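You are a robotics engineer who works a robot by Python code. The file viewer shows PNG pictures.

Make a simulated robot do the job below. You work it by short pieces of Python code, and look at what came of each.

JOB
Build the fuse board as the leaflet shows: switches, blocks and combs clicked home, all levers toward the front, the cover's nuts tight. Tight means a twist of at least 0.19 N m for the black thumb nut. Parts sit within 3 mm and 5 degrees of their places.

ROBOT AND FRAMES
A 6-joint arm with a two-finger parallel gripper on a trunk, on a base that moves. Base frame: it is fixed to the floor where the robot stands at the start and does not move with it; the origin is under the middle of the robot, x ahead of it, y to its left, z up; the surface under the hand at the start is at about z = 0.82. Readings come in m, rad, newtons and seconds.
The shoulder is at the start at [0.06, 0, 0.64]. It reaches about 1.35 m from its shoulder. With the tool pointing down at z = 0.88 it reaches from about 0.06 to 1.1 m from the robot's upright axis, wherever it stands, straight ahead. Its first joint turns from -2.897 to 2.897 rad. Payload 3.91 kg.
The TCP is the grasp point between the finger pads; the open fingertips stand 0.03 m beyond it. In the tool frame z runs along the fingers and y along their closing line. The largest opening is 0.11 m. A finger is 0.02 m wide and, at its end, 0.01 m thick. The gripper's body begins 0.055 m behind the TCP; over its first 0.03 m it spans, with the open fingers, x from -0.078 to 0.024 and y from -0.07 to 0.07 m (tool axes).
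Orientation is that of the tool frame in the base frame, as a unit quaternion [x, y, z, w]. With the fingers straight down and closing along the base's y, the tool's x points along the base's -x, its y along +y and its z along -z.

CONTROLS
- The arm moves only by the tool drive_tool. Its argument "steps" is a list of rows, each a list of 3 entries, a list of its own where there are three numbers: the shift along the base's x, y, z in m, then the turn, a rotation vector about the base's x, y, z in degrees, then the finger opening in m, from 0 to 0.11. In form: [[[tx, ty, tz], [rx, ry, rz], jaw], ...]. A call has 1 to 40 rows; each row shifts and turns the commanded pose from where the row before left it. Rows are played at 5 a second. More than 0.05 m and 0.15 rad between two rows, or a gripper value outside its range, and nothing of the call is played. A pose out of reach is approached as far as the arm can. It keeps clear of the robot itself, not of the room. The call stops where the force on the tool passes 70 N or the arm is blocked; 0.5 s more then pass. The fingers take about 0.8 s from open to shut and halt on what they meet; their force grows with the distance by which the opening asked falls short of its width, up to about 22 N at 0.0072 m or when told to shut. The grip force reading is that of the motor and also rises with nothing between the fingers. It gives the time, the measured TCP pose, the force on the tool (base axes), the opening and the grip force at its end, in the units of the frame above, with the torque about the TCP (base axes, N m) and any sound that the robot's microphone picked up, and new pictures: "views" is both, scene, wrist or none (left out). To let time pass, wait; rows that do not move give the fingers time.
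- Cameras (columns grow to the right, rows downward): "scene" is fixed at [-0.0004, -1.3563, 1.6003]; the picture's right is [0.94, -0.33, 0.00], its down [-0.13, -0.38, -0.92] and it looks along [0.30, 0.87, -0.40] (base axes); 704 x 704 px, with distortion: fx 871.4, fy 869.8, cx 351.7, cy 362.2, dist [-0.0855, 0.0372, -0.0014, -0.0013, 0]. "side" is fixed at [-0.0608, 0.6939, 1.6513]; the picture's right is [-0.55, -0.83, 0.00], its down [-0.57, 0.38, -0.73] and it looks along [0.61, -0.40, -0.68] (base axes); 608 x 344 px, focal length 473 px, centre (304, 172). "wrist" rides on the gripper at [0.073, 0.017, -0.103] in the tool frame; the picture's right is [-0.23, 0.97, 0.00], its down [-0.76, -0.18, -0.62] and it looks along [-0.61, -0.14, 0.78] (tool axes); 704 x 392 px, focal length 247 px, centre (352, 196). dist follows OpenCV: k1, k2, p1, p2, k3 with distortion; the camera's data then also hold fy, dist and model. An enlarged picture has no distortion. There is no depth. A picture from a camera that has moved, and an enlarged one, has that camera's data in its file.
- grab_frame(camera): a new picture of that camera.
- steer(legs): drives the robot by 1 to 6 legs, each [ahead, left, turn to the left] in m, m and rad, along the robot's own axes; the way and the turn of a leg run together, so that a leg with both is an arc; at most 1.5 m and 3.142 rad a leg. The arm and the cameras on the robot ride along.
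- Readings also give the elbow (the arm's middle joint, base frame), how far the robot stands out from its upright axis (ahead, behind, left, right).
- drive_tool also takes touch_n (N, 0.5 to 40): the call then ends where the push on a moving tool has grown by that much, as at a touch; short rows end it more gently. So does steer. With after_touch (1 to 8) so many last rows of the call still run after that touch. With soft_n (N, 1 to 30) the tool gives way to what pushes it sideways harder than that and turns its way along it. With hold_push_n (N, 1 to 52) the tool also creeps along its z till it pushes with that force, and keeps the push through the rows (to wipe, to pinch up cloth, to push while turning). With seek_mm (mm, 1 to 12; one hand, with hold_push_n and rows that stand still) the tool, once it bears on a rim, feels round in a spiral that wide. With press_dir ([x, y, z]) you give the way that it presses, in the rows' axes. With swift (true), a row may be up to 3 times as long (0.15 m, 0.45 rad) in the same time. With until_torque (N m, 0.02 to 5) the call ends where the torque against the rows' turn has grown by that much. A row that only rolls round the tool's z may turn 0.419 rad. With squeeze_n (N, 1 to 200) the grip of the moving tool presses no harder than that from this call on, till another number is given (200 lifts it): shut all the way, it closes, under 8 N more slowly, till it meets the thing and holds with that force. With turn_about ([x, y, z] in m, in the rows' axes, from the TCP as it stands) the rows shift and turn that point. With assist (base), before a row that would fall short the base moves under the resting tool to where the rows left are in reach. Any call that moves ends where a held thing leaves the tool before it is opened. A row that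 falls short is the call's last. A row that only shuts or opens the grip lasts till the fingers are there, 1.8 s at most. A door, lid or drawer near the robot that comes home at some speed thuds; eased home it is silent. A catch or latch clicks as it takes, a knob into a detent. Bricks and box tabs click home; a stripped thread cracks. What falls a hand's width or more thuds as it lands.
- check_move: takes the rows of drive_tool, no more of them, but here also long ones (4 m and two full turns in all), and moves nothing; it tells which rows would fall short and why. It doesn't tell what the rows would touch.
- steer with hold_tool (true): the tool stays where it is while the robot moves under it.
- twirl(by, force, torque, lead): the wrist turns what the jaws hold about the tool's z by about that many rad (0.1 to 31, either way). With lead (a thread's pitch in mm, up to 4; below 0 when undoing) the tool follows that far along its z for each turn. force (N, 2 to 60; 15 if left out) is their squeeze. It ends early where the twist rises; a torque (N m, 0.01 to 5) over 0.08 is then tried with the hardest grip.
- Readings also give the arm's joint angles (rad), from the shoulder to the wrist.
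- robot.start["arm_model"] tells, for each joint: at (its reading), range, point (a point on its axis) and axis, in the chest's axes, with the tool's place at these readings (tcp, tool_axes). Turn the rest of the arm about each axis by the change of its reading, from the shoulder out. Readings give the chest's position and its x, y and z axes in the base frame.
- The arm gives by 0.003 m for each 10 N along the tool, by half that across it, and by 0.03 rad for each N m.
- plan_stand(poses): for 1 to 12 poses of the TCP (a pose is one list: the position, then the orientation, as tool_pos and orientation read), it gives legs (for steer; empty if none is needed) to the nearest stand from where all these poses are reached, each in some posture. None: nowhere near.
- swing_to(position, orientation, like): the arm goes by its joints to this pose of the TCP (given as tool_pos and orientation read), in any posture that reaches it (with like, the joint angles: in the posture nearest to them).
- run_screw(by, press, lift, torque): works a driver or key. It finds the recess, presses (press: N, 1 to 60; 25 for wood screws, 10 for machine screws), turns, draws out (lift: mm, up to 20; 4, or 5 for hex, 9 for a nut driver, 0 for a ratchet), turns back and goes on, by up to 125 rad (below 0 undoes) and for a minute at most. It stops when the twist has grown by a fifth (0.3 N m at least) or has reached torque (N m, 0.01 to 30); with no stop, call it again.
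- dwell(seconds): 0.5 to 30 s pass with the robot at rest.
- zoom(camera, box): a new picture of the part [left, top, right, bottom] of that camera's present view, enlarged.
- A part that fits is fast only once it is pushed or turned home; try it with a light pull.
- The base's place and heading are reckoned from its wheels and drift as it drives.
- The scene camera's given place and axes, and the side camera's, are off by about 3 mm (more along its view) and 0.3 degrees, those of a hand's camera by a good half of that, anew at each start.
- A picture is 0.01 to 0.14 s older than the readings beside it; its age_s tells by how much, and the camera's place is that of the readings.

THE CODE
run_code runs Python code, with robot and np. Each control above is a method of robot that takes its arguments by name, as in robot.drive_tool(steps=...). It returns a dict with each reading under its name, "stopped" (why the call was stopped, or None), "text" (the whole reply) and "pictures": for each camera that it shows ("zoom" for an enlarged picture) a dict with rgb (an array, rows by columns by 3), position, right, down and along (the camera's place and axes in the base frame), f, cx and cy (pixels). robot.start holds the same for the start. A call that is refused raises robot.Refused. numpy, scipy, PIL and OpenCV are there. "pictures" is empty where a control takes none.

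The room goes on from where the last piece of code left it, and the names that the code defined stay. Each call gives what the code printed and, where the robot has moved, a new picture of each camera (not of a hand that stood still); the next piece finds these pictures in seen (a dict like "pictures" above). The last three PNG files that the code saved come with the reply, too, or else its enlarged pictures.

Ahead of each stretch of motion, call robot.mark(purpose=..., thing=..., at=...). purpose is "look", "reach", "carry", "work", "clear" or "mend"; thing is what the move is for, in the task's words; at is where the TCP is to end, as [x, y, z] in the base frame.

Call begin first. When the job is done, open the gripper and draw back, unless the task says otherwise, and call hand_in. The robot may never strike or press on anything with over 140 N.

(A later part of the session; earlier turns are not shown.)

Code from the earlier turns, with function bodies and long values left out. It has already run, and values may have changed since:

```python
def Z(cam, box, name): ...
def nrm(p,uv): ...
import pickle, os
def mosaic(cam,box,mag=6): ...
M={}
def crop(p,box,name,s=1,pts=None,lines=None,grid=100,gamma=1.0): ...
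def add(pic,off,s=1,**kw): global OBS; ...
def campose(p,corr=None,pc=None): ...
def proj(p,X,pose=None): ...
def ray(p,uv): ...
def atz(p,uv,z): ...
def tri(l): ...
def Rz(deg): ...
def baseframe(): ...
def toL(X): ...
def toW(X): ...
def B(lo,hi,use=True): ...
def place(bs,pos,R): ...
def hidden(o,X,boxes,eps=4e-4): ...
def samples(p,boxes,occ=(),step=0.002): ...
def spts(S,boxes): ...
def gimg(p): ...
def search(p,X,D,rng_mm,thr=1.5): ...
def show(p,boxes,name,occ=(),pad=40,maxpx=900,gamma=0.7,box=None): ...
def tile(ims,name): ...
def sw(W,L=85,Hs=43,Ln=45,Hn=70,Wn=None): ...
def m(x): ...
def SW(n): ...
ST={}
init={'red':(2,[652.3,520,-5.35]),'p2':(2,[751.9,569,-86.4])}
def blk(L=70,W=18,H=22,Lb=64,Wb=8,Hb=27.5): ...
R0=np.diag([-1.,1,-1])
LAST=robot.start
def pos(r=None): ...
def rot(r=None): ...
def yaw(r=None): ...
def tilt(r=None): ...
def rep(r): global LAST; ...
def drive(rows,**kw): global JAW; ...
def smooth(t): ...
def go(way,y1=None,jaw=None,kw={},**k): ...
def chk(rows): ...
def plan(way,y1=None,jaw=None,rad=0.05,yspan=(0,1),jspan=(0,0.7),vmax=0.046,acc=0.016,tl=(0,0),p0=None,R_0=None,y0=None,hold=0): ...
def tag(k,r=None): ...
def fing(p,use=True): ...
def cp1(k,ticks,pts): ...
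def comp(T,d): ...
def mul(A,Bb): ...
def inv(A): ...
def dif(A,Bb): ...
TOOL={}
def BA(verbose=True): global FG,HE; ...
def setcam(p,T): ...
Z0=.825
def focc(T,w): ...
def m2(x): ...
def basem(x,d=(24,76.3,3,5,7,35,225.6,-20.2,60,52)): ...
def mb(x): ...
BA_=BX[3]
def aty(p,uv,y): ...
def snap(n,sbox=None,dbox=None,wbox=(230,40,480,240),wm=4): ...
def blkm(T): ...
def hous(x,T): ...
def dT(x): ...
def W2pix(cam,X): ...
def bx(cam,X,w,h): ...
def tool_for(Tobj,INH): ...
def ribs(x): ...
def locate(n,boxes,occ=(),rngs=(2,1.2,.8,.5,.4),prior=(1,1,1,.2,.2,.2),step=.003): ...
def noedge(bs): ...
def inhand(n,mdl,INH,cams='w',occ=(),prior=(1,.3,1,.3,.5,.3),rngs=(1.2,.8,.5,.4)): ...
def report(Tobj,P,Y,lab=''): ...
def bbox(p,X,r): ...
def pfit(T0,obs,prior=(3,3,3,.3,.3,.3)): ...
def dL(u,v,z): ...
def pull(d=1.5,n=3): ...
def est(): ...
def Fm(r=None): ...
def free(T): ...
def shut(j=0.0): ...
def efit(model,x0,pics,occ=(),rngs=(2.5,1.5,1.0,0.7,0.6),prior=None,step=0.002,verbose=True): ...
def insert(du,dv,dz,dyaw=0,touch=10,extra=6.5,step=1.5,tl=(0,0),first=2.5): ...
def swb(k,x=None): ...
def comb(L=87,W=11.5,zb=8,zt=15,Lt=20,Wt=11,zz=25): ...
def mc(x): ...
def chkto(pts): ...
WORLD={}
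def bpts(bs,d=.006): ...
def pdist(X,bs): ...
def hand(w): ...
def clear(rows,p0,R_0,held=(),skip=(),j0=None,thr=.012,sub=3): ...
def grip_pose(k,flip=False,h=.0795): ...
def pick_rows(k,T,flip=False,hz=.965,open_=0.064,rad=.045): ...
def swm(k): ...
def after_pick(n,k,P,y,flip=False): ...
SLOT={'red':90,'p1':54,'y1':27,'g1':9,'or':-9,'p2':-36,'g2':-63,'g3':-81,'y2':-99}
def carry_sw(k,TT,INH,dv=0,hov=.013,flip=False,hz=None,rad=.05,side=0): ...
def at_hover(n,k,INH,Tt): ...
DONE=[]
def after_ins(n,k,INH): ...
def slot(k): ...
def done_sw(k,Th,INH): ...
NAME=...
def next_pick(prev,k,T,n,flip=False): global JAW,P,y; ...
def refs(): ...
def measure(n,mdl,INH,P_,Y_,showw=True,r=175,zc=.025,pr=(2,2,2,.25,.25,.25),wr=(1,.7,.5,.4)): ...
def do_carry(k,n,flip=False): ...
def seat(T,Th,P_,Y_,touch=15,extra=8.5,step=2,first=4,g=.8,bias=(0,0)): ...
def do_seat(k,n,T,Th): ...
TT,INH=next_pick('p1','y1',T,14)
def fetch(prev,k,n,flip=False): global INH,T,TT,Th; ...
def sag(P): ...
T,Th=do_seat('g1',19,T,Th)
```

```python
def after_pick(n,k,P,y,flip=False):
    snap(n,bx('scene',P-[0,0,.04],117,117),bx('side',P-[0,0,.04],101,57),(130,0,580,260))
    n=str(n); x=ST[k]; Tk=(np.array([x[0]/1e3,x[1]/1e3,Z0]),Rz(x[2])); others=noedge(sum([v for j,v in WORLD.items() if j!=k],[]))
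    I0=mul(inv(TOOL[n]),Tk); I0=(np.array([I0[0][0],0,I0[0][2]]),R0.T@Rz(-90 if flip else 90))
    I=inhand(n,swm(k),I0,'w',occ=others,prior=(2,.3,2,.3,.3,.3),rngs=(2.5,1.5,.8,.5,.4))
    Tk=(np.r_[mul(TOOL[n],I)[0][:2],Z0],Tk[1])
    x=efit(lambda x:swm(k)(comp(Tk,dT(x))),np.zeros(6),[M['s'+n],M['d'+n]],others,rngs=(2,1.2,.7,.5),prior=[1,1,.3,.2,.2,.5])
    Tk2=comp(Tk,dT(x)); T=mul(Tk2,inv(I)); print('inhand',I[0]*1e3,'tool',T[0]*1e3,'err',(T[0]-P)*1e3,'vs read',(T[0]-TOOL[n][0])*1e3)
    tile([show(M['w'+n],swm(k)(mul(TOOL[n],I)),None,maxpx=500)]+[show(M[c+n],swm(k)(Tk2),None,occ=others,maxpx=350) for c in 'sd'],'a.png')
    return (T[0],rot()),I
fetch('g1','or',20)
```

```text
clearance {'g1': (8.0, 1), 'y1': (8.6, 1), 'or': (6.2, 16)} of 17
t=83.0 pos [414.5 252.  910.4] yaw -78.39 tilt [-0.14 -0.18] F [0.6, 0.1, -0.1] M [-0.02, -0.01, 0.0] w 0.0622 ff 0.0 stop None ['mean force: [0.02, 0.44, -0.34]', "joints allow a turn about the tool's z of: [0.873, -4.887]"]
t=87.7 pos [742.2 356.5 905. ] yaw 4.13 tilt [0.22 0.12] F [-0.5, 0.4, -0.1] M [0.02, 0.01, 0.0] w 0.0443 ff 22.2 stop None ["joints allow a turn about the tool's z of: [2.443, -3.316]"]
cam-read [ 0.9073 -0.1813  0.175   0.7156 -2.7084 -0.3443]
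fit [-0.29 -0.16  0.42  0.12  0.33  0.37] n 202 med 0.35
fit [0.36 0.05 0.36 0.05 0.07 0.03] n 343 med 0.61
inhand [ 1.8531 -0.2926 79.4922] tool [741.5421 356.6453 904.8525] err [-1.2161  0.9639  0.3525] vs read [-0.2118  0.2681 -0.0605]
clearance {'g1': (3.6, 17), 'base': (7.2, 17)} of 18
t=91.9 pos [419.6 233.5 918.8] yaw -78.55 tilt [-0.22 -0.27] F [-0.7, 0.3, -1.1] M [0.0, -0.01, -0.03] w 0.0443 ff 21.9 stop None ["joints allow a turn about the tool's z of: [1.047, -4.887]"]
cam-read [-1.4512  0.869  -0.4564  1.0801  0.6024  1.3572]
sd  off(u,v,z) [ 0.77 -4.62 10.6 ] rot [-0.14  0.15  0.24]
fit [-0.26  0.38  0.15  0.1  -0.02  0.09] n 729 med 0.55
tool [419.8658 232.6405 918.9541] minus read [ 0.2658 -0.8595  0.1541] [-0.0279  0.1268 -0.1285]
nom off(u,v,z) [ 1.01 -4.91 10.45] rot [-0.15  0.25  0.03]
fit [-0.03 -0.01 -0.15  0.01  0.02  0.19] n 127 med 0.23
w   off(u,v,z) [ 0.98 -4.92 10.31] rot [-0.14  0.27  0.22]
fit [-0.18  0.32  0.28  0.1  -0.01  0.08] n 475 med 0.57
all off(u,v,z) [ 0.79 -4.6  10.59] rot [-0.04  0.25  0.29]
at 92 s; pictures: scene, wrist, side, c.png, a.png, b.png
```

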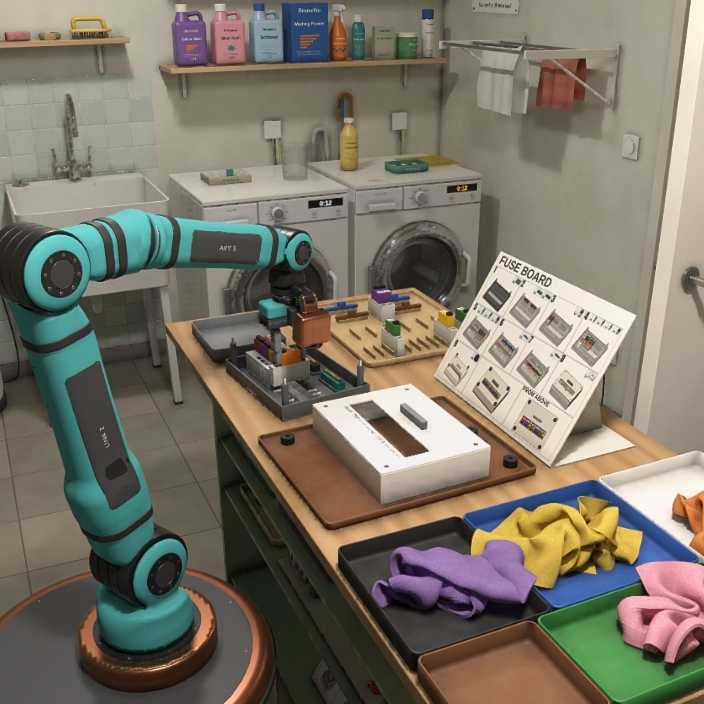

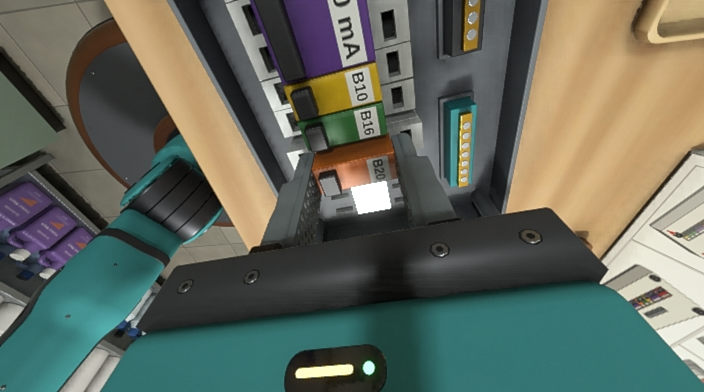

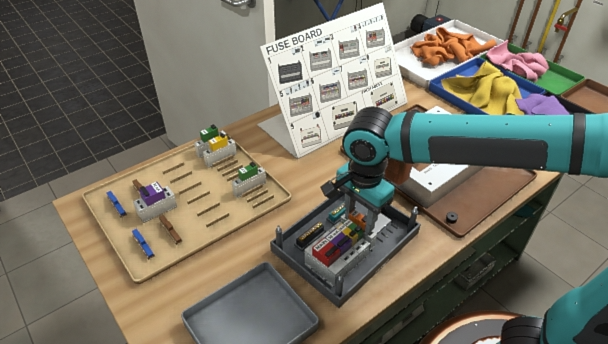

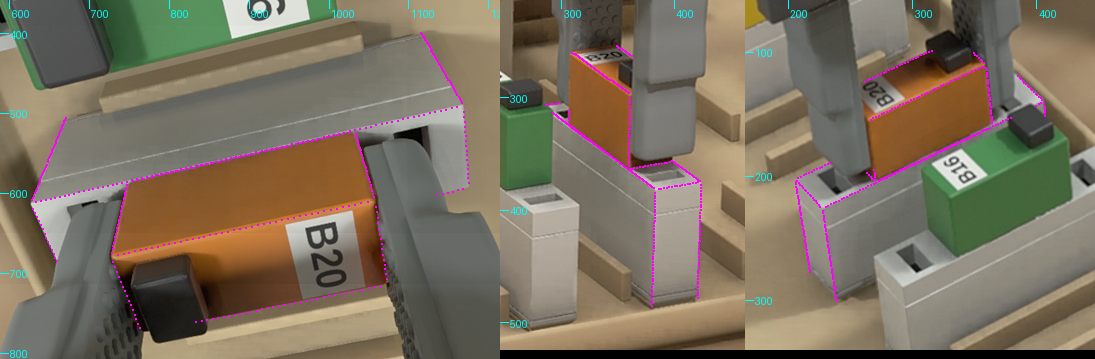

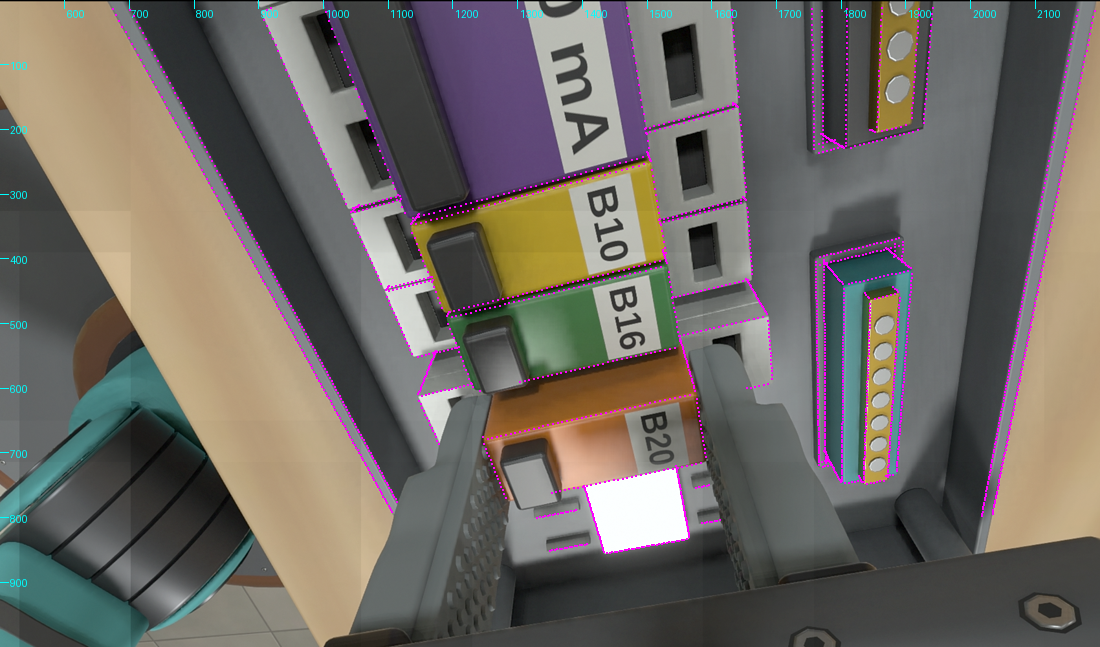

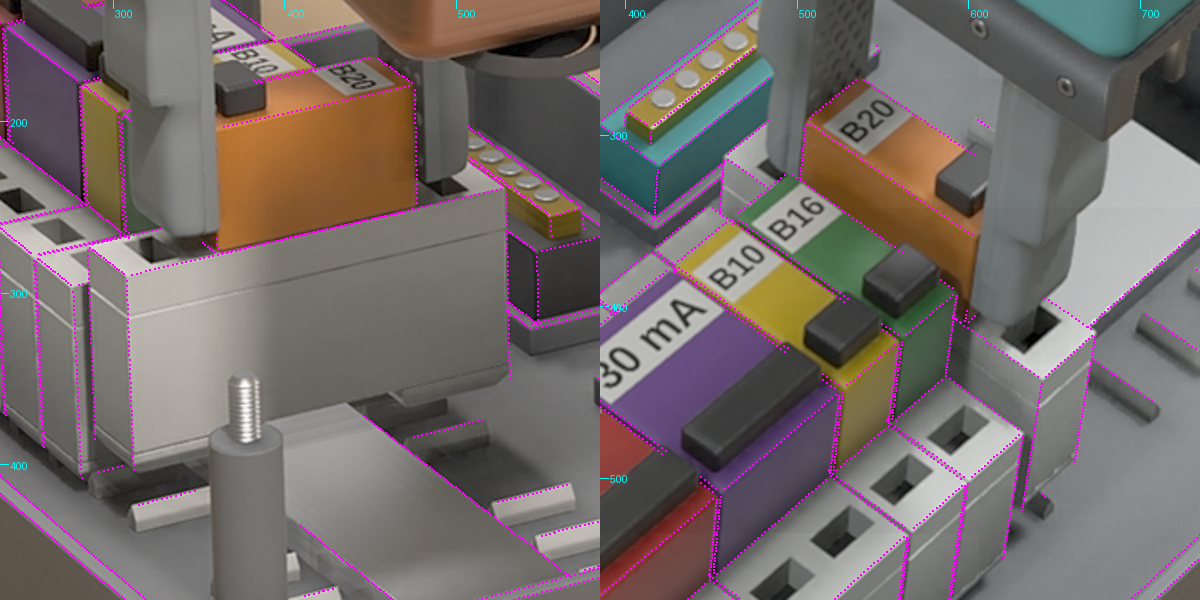

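```python
T,Th=do_seat('or',22,T,Th)
```

```text
shift [ -1.0827   4.5557 -10.5902] turn [ 0.0338 -0.2035 -0.2345]
t=94.5 pos [417.8 237.5 908.5] yaw -78.55 tilt [-0.04 -0.41] F [1.8, 1.9, 0.5] M [0.07, -0.1, 0.07] w 0.0443 ff 21.9 stop stopped in row 10: the force on the tool changed by as much as was asked; the commanded pose now lies on the row's line, as far along as the tool got ["joints allow a turn about the tool's z of: [1.047, -4.887]", 'heard: snap', "stopped in row 10: the force on the tool changed by as much as was asked; the commanded pose now lies on the row's line, as far along as the tool got"]
t=95.4 pos [417.8 237.5 908.5] yaw -78.55 tilt [ 0.1  -0.23] F [2.0, 1.0, -3.2] M [0.07, -0.09, 0.01] w 0.0443 ff 22.0 stop None ['mean force: [1.71, 1.18, -2.5]', "joints allow a turn about the tool's z of: [1.047, -4.887]"]
rise 0.0 {'mean force': [1.71, 1.18, -2.5]}
cam-read [-1.7366  0.7167 -1.3736 -1.3988 -5.8016  2.9316]
sd  off(u,v,z) [-0.46 -0.03 -0.14] rot [ 0.09 -0.02  0.26]
fit [-0.13  0.41  0.19  0.05 -0.09  0.03] n 758 med 0.53
tool [417.632  236.805  908.1594] minus read [-0.168  -0.695  -0.3406] [-0.253  -0.0443 -0.1171]
nom off(u,v,z) [-0.12 -0.28 -0.34] rot [-0.08  0.09  0.04]
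fit [-0.01  0.06 -0.07  0.    0.02  0.09] n 83 med 0.14
w   off(u,v,z) [-0.13 -0.23 -0.41] rot [-0.08  0.11  0.12]
fit [-0.32  0.16  0.23  0.06 -0.08  0.16] n 405 med 0.45
all off(u,v,z) [-0.45 -0.07 -0.18] rot [-0.01  0.03  0.28]
at 95 s; pictures: scene, wrist, side, b.png
```

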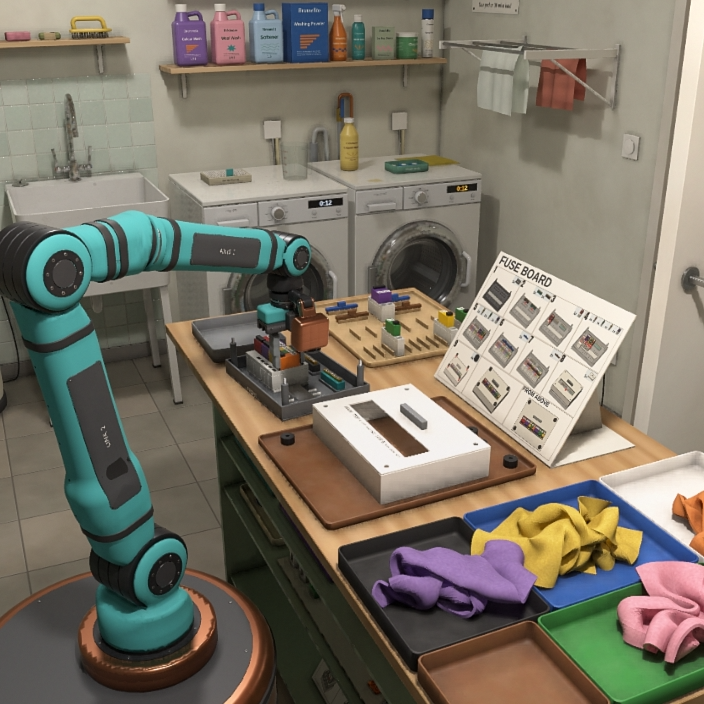

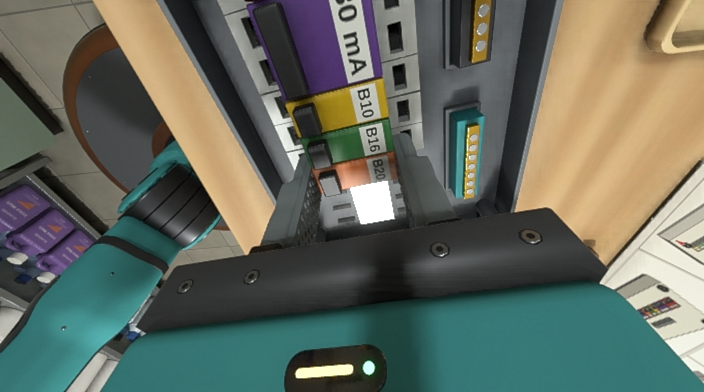

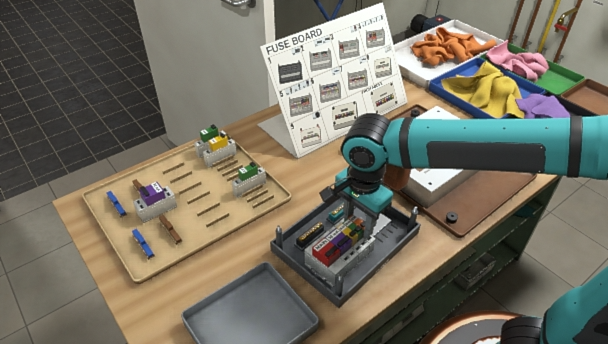

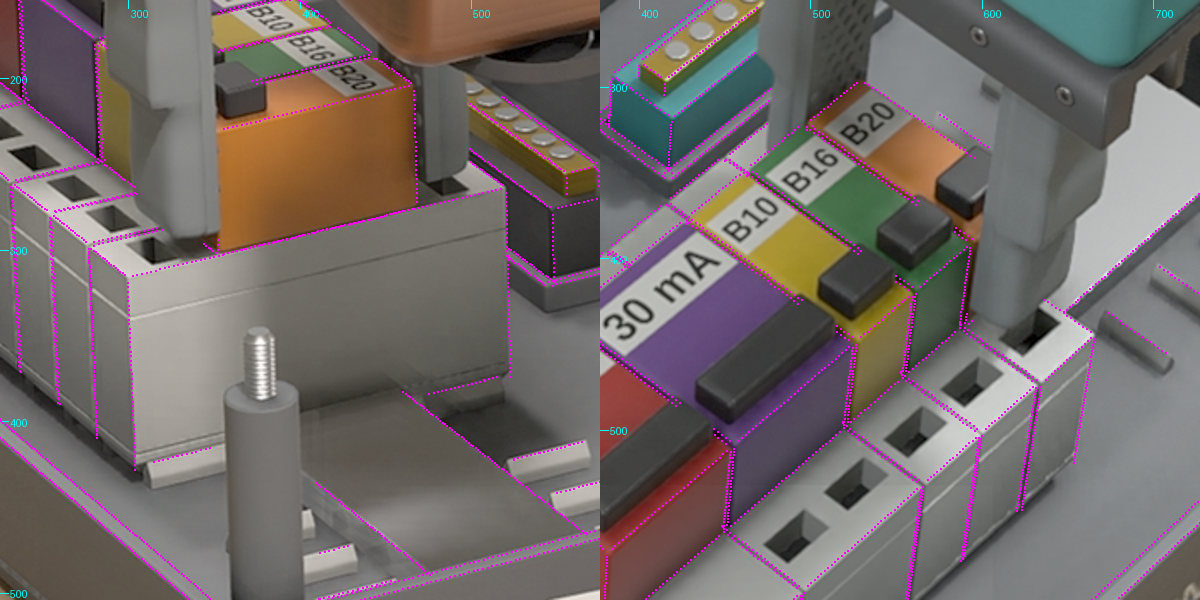

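```python
def do_carry(k,n,flip=False):
    dv=-4.5 if flip else -3.0
    rows,Tt,c=carry_sw(k,TT,INH,dv=dv,hov=.011,flip=flip,side=(-10 if SLOT[k]>-90 else -4),rad=.04)
    assert min([v[0] for v in c.values()]+[99])>2.5
    robot.mark(purpose='carry',thing=NAME[k],at=list(Tt[0]+dL(0,-dv,-11)))
    drive(rows)
    return measure(n,swm(k),INH,slot(k),BA_)
print(grip_pose('p2',True))
fetch('or','p2',23,flip=True)
```

```text
(array([0.749 , 0.5681, 0.9045]), np.float64(3.565843026504808))
clearance {'g1': (8.0, 0), 'or': (7.8, 0), 'p2': (6.2, 17)} of 18
t=96.1 pos [416.3 237.1 909.7] yaw -78.55 tilt [ 0.1  -0.23] F [0.4, 0.0, -0.6] M [0.0, 0.01, 0.03] w 0.0622 ff 0.1 stop None ['mean force: [0.58, 0.35, -1.27]', "joints allow a turn about the tool's z of: [1.047, -4.887]"]
t=101.0 pos [750.  568.6 905.2] yaw 3.32 tilt [-0.11 -0.23] F [-0.6, -0.7, 0.8] M [0.01, -0.05, -0.02] w 0.0446 ff 22.1 stop None ["joints allow a turn about the tool's z of: [2.269, -3.491]"]
cam-read [ 0.5852 -0.952   0.6551  1.6468  0.2468  1.0167]
fit [-0.09  0.23  0.41 -0.29  0.    0.16] n 226 med 0.42
fit [-0.92 -0.3   0.31 -0.05  0.03 -0.3 ] n 473 med 0.6
inhand [ 0.7732  0.0894 79.4547] tool [749.3701 568.7323 904.7675] err [0.3293 0.6519 0.2675] vs read [-0.3666  0.625  -0.1048]
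clearance {'br2': (10.4, 1), 'or': (3.9, 21), 'base': (7.2, 21)} of 22
t=105.9 pos [425. 209. 921.] yaw 102.02 tilt [-0.16 -0.02] F [-0.8, 0.0, -2.5] M [-0.01, -0.01, 0.0] w 0.0446 ff 22.4 stop None ["joints allow a turn about the tool's z of: [4.189, -1.745]"]
cam-read [ 2.4425  1.8709 -0.9077  0.1334 -0.0482  2.1136]
sd  off(u,v,z) [-0.07 -5.48 13.1 ] rot [-0.54  0.03  0.4 ]
fit [-0.23 -0.31  0.3   0.01 -0.07  0.15] n 625 med 0.48
tool [424.0757 208.116  921.2475] minus read [-0.9243 -0.884   0.2475] [ 0.0691  0.0024 -0.2109]
nom off(u,v,z) [ 0.25 -5.16 12.79] rot [-0.39  0.01  0.3 ]
fit [-0.02  0.07  0.09  0.03  0.03  0.02] n 221 med 0.21
w   off(u,v,z) [ 0.23 -5.09 12.88] rot [-0.35  0.04  0.33]
fit [-0.09 -0.15  0.14 -0.05 -0.04  0.23] n 579 med 0.64
all off(u,v,z) [ 0.14 -5.23 13.02] rot [-0.4  -0.    0.56]
at 106 s; pictures: scene, wrist, side, c.png, a.png, b.png
```

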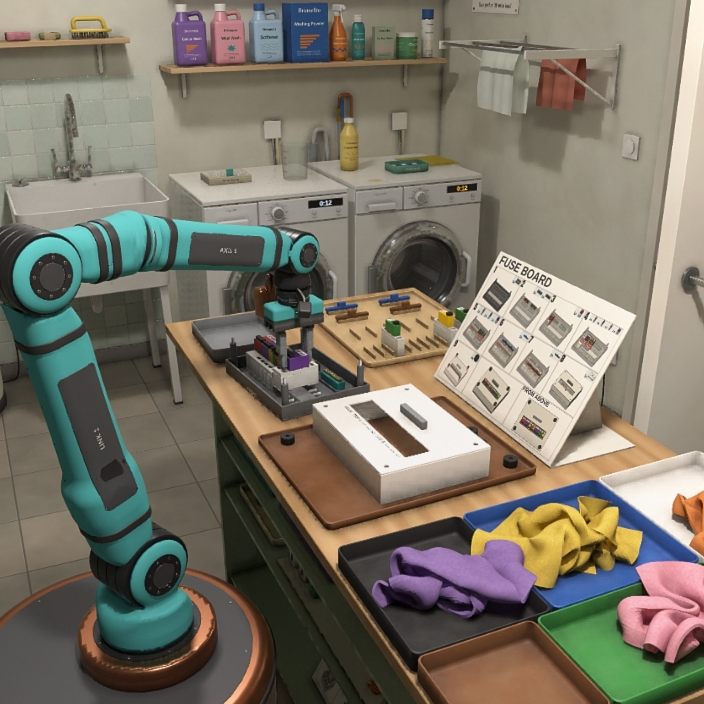

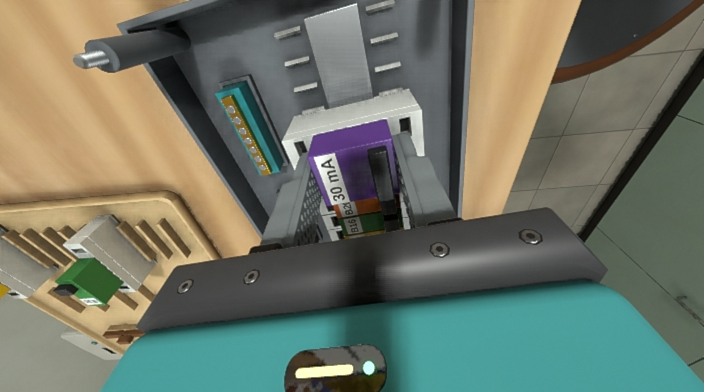

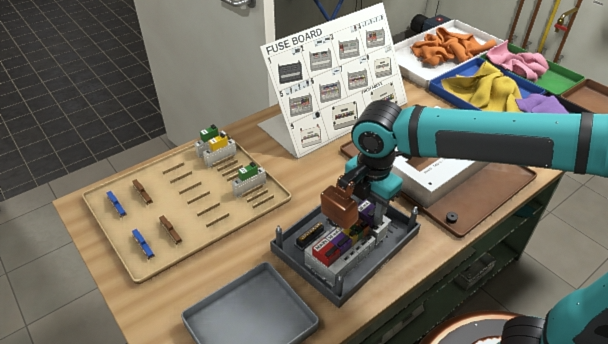

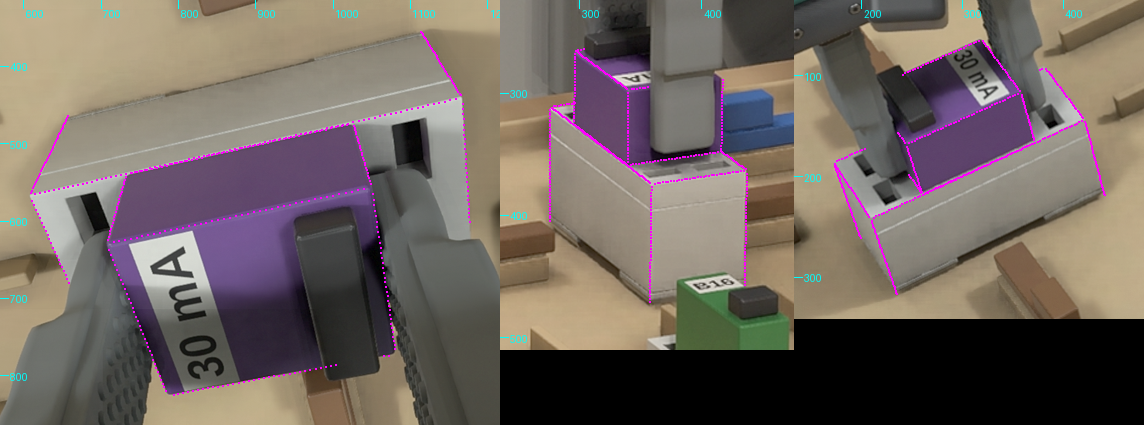

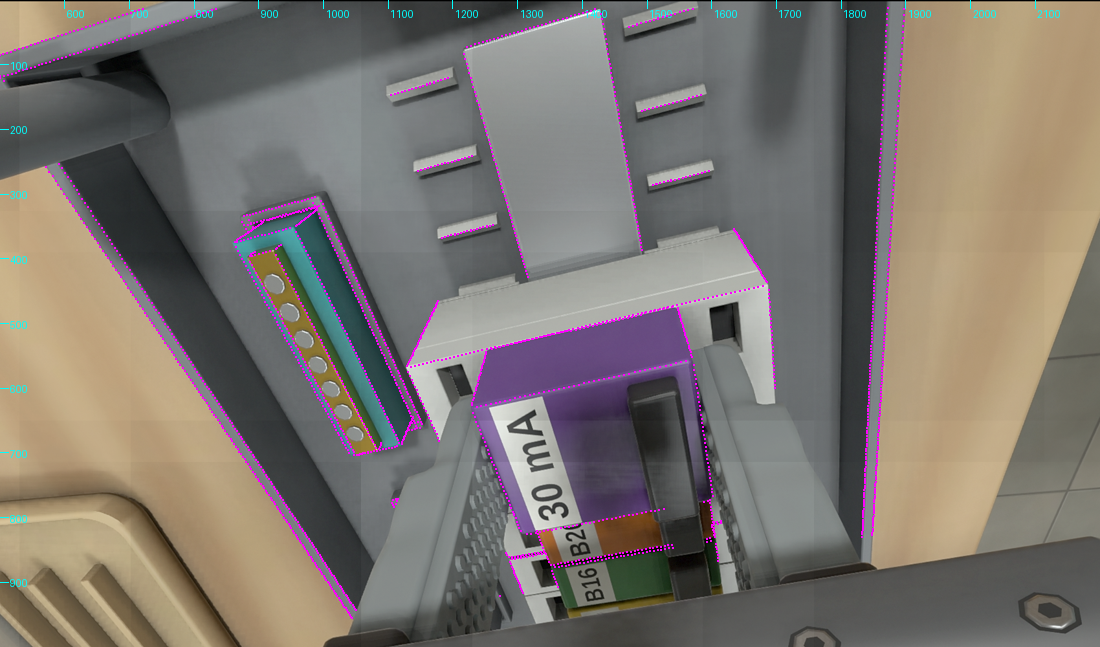

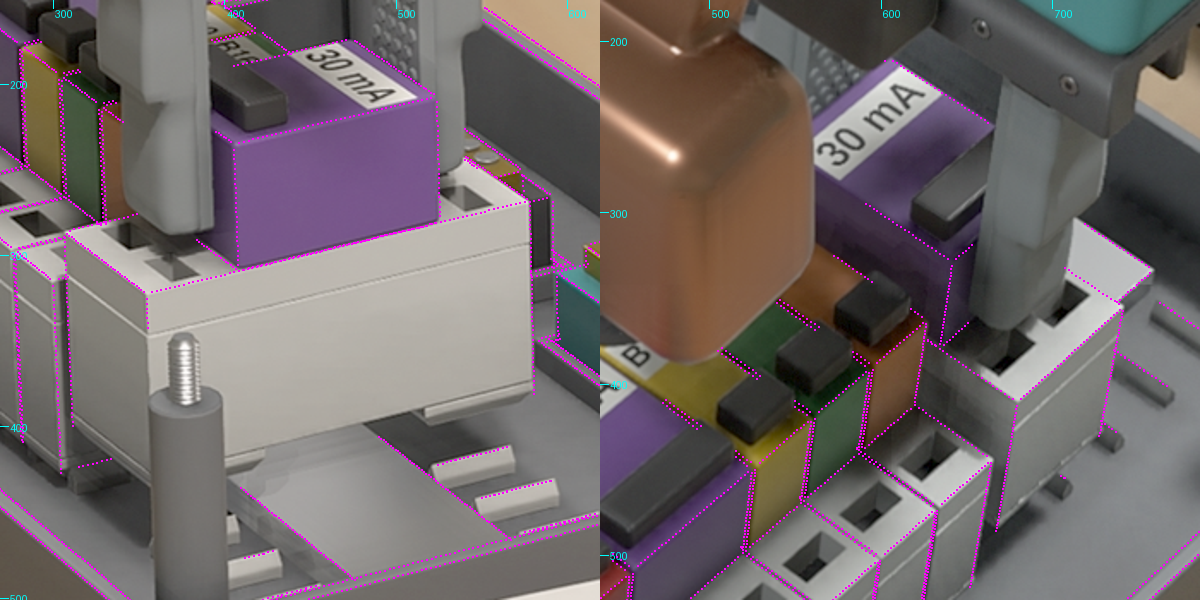

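```python
T,Th=do_seat('p2',25,T,Th)
```

```text
shift [ -0.127   4.784 -13.016] turn [ 0.3222  0.0038 -0.4456]
t=108.6 pos [422.9 212.7 909.2] yaw 101.61 tilt [0.38 0.28] F [0.4, 0.7, -2.8] M [-0.04, -0.09, 0.09] w 0.0446 ff 22.3 stop stopped in row 11: the force on the tool changed by as much as was asked; the commanded pose now lies on the row's line, as far along as the tool got ["joints allow a turn about the tool's z of: [4.189, -1.745]", 'heard: snap', "stopped in row 11: the force on the tool changed by as much as was asked; the commanded pose now lies on the row's line, as far along as the tool got"]
t=109.4 pos [422.9 212.7 909.2] yaw 101.61 tilt [0.38 0.28] F [-2.3, 1.8, -5.3] M [-0.03, -0.12, -0.04] w 0.0446 ff 22.3 stop None ['mean force: [-2.49, 2.58, -5.23]', "joints allow a turn about the tool's z of: [4.189, -1.745]"]
rise 0.0 {'mean force': [-2.49, 2.58, -5.23]}
cam-read [ 1.3278  1.5517  0.6078  1.3157 -0.8864  3.0528]
sd  off(u,v,z) [-0.52 -0.    0.07] rot [0.07 0.08 0.12]
fit [-0.24 -0.18  0.36  0.05 -0.02  0.19] n 615 med 0.5
tool [422.7847 212.5909 908.1632] minus read [-0.1153 -0.1091 -1.0368] [ 0.0615 -0.0773 -0.2772]
nom off(u,v,z) [-0.27  0.27 -0.29] rot [ 0.18  0.11 -0.17]
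fit [ 0.19  0.02  0.05 -0.03 -0.15  0.02] n 221 med 0.25
w   off(u,v,z) [-0.08  0.29 -0.25] rot [ 0.15 -0.04 -0.15]
fit [-0.01 -0.13  0.   -0.27 -0.   -0.17] n 555 med 0.44
all off(u,v,z) [-0.09  0.16 -0.24] rot [-0.12 -0.04 -0.32]
at 109 s; pictures: scene, wrist, side, b.png
```

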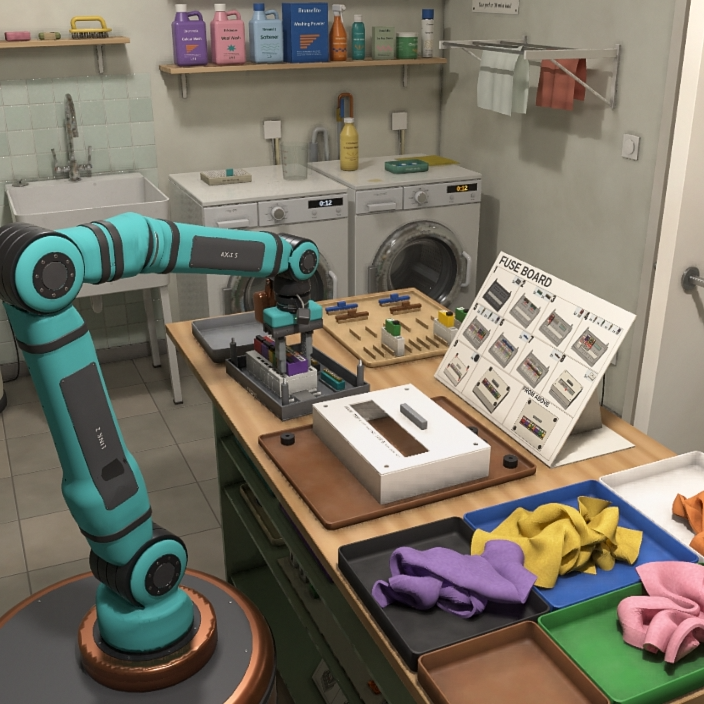

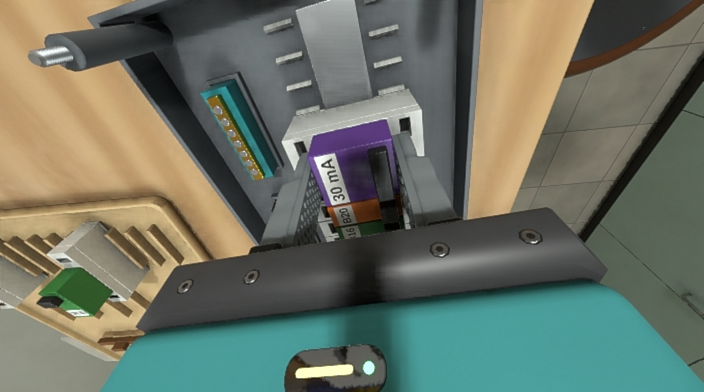

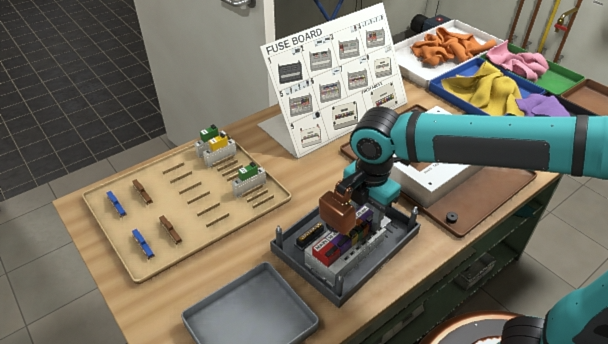

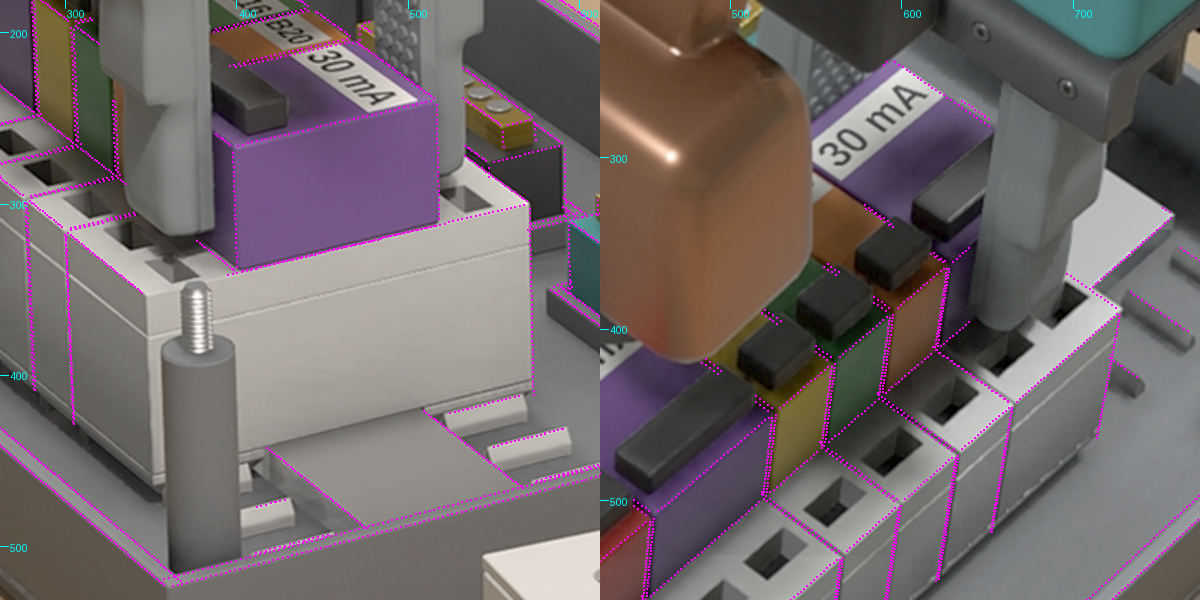

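```python
def refs(): return sum([WORLD[j] for j in WORLD if j in('base','blk','teal','cover') or j in DONE],[])
fetch('p2','g2',26)
```

```text
clearance {'p2': (8.3, 1), 'or': (11.5, 1), 'g2': (6.2, 17)} of 18
t=110.8 pos [422.5 212.4 909.4] yaw 101.61 tilt [0.38 0.28] F [-0.1, 0.0, 0.5] M [0.0, 0.0, -0.01] w 0.0616 ff 0.0 stop None ['mean force: [0.57, 0.87, -1.05]', "joints allow a turn about the tool's z of: [4.189, -1.745]"]
t=116.3 pos [695.3 349.7 905.3] yaw 3.90 tilt [0.1  0.35] F [-0.1, -0.4, -0.1] M [-0.02, -0.01, 0.0] w 0.0445 ff 21.9 stop None ["joints allow a turn about the tool's z of: [2.443, -3.316]"]
cam-read [-1.8114 -1.1363 -0.2781  0.1785 -1.4858  3.756 ]
fit [ 0.25  0.82  1.14 -0.45 -0.15  0.01] n 204 med 0.51
fit [ 1.17 -0.62  0.45  0.02 -0.12 -0.33] n 421 med 0.63
inhand [ 2.5541  0.2479 79.3123] tool [697.005  350.6298 904.7376] err [ 0.089  -1.3018  0.2376] vs read [ 0.7619  1.4352 -0.6948]
clearance {'p2': (3.0, 17), 'base': (7.2, 17)} of 18
t=120.5 pos [428.8 179.9 918.4] yaw -78.48 tilt [-0.35  0.29] F [0.3, -0.1, -0.9] M [0.04, -0.03, -0.03] w 0.0445 ff 22.0 stop None ["joints allow a turn about the tool's z of: [1.047, -4.712]"]
cam-read [ 0.2994  0.1631 -2.0116  2.5556  0.2398  1.1441]
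sd  off(u,v,z) [-1.35 -2.91 10.87] rot [-0.7   0.23 -0.16]
fit [-0.26  0.15  0.47  0.04 -0.05  0.24] n 682 med 0.46
tool [428.5791 180.3715 918.7263] minus read [-0.2209  0.4715  0.3263] [-0.067   0.1039 -0.2739]
nom off(u,v,z) [-1.24 -3.25 10.4 ] rot [-0.79  0.32 -0.4 ]
fit [-0.03  0.13  0.08  0.06  0.06  0.06] n 127 med 0.38
w   off(u,v,z) [-1.27 -3.12 10.48] rot [-0.73  0.38 -0.34]
fit [-0.02  0.14  0.35 -0.04 -0.11  0.16] n 442 med 0.5
all off(u,v,z) [-1.29 -2.97 10.83] rot [-0.77  0.27 -0.18]
at 121 s; pictures: scene, wrist, side, c.png, a.png, b.png
```

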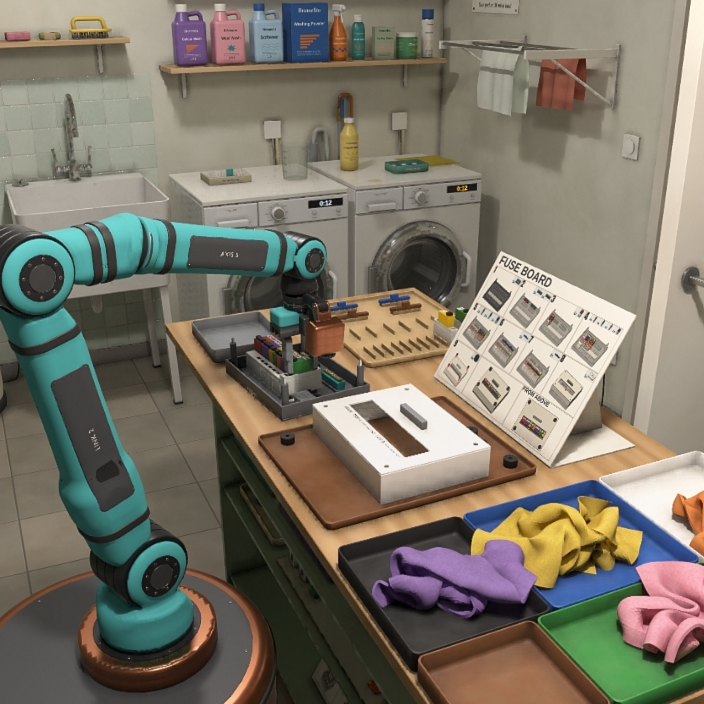

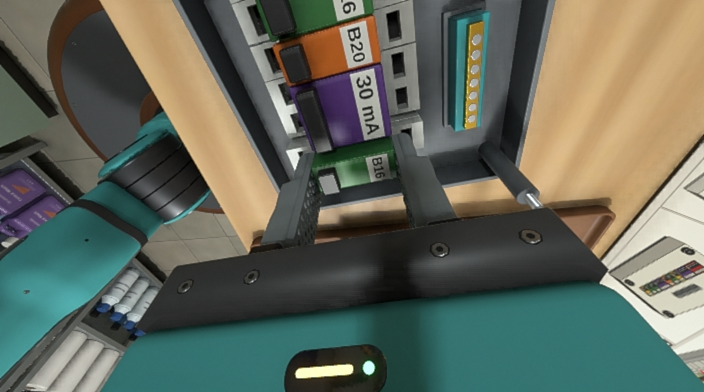

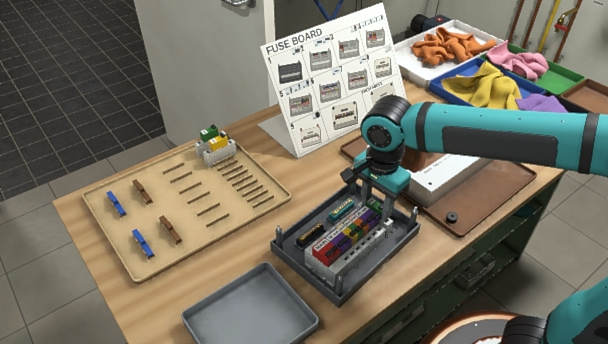

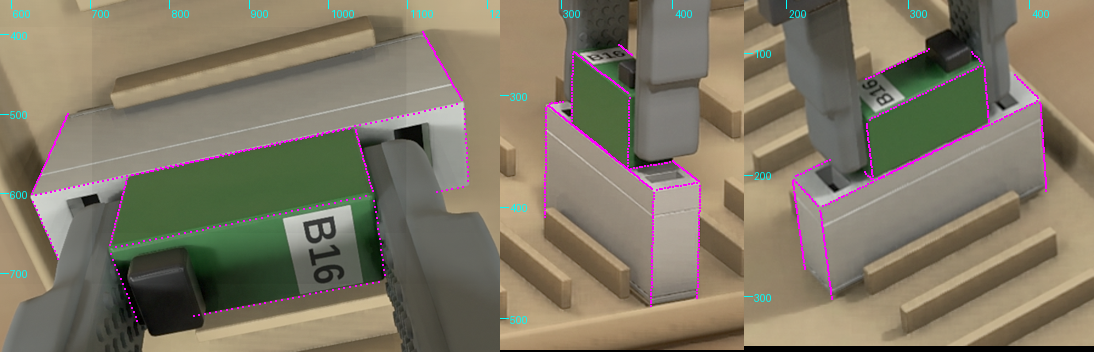

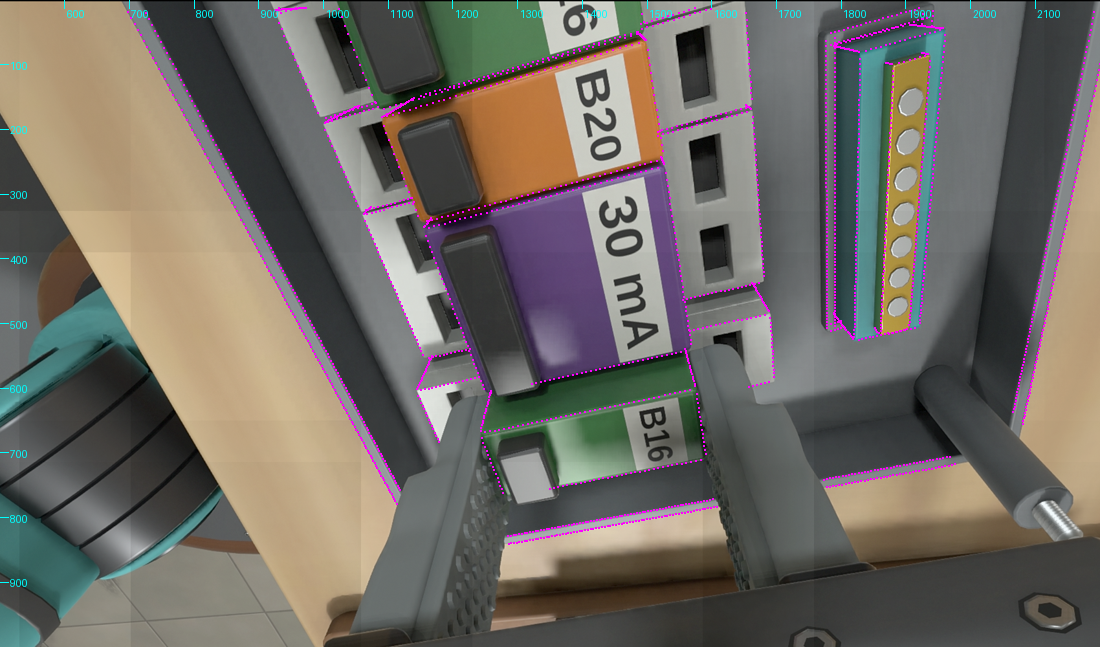

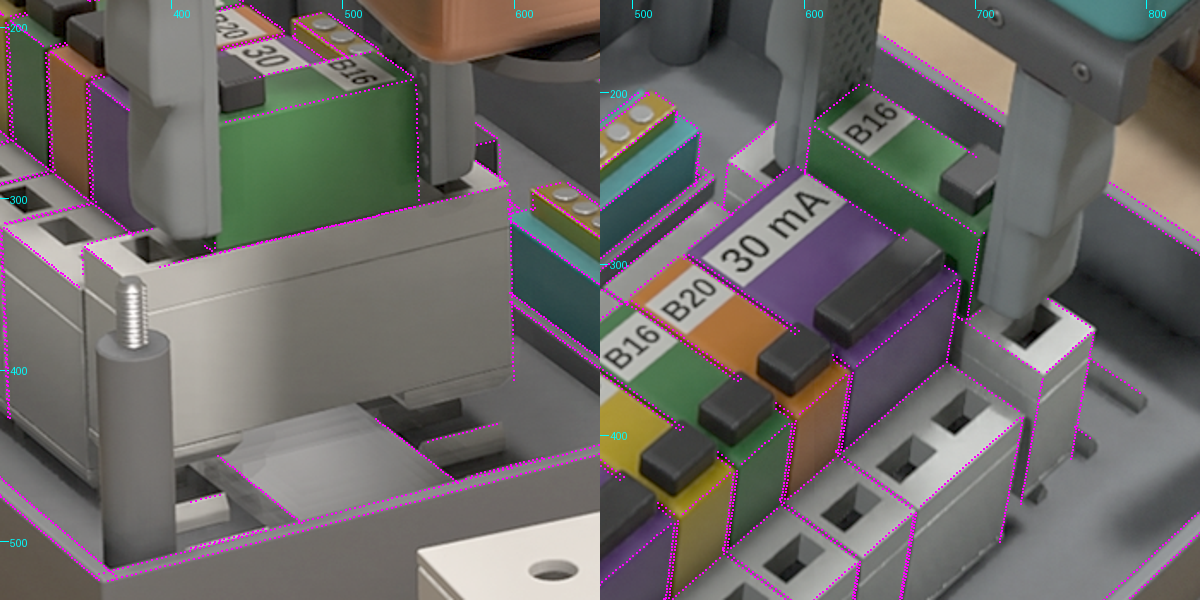

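```python
T,Th=do_seat('g2',28,T,Th)
```

```text
shift [  0.9998   2.1288 -10.8563] turn [ 0.6131 -0.2135  0.1452]
t=123.1 pos [427.7 181.1 907.8] yaw -78.55 tilt [0.29 0.35] F [-0.3, -3.4, 1.3] M [-0.05, 0.03, 0.0] w 0.0445 ff 21.5 stop stopped in row 10: the force on the tool changed by as much as was asked; the commanded pose now lies on the row's line, as far along as the tool got ["joints allow a turn about the tool's z of: [1.047, -4.712]", 'heard: snap', "stopped in row 10: the force on the tool changed by as much as was asked; the commanded pose now lies on the row's line, as far along as the tool got"]
t=124.0 pos [427.7 181.2 907.8] yaw -78.55 tilt [0.29 0.35] F [-1.1, -5.1, -4.8] M [0.02, 0.0, 0.02] w 0.0445 ff 22.2 stop None ['mean force: [-1.33, -5.29, -4.77]', "joints allow a turn about the tool's z of: [1.047, -4.712]"]
rise 0.0 {'mean force': [-1.33, -5.29, -4.77]}
cam-read [ 0.4895  2.9648 -0.8319 -1.643   0.0867 -1.4345]
sd  off(u,v,z) [-0.41 -0.2  -0.  ] rot [-0.04  0.16 -0.06]
fit [-0.12  0.3   0.56  0.01 -0.04  0.19] n 682 med 0.43
tool [428.9808 182.4686 907.7273] minus read [ 1.2808  1.2686 -0.0727] [-0.0282 -0.0448 -0.1445]
nom off(u,v,z) [-0.12 -0.37 -0.57] rot [-0.14  0.1  -0.35]
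fit [-0.05  0.31  0.4   0.04  0.01  0.09] n 86 med 0.33
w   off(u,v,z) [-0.17 -0.06 -0.18] rot [-0.09  0.11 -0.26]
fit [ 0.02  0.29  0.03  0.22 -0.08 -0.11] n 359 med 0.55
all off(u,v,z) [-0.14  0.23 -0.15] rot [ 0.13  0.03 -0.37]
at 124 s; pictures: scene, wrist, side, b.png
```

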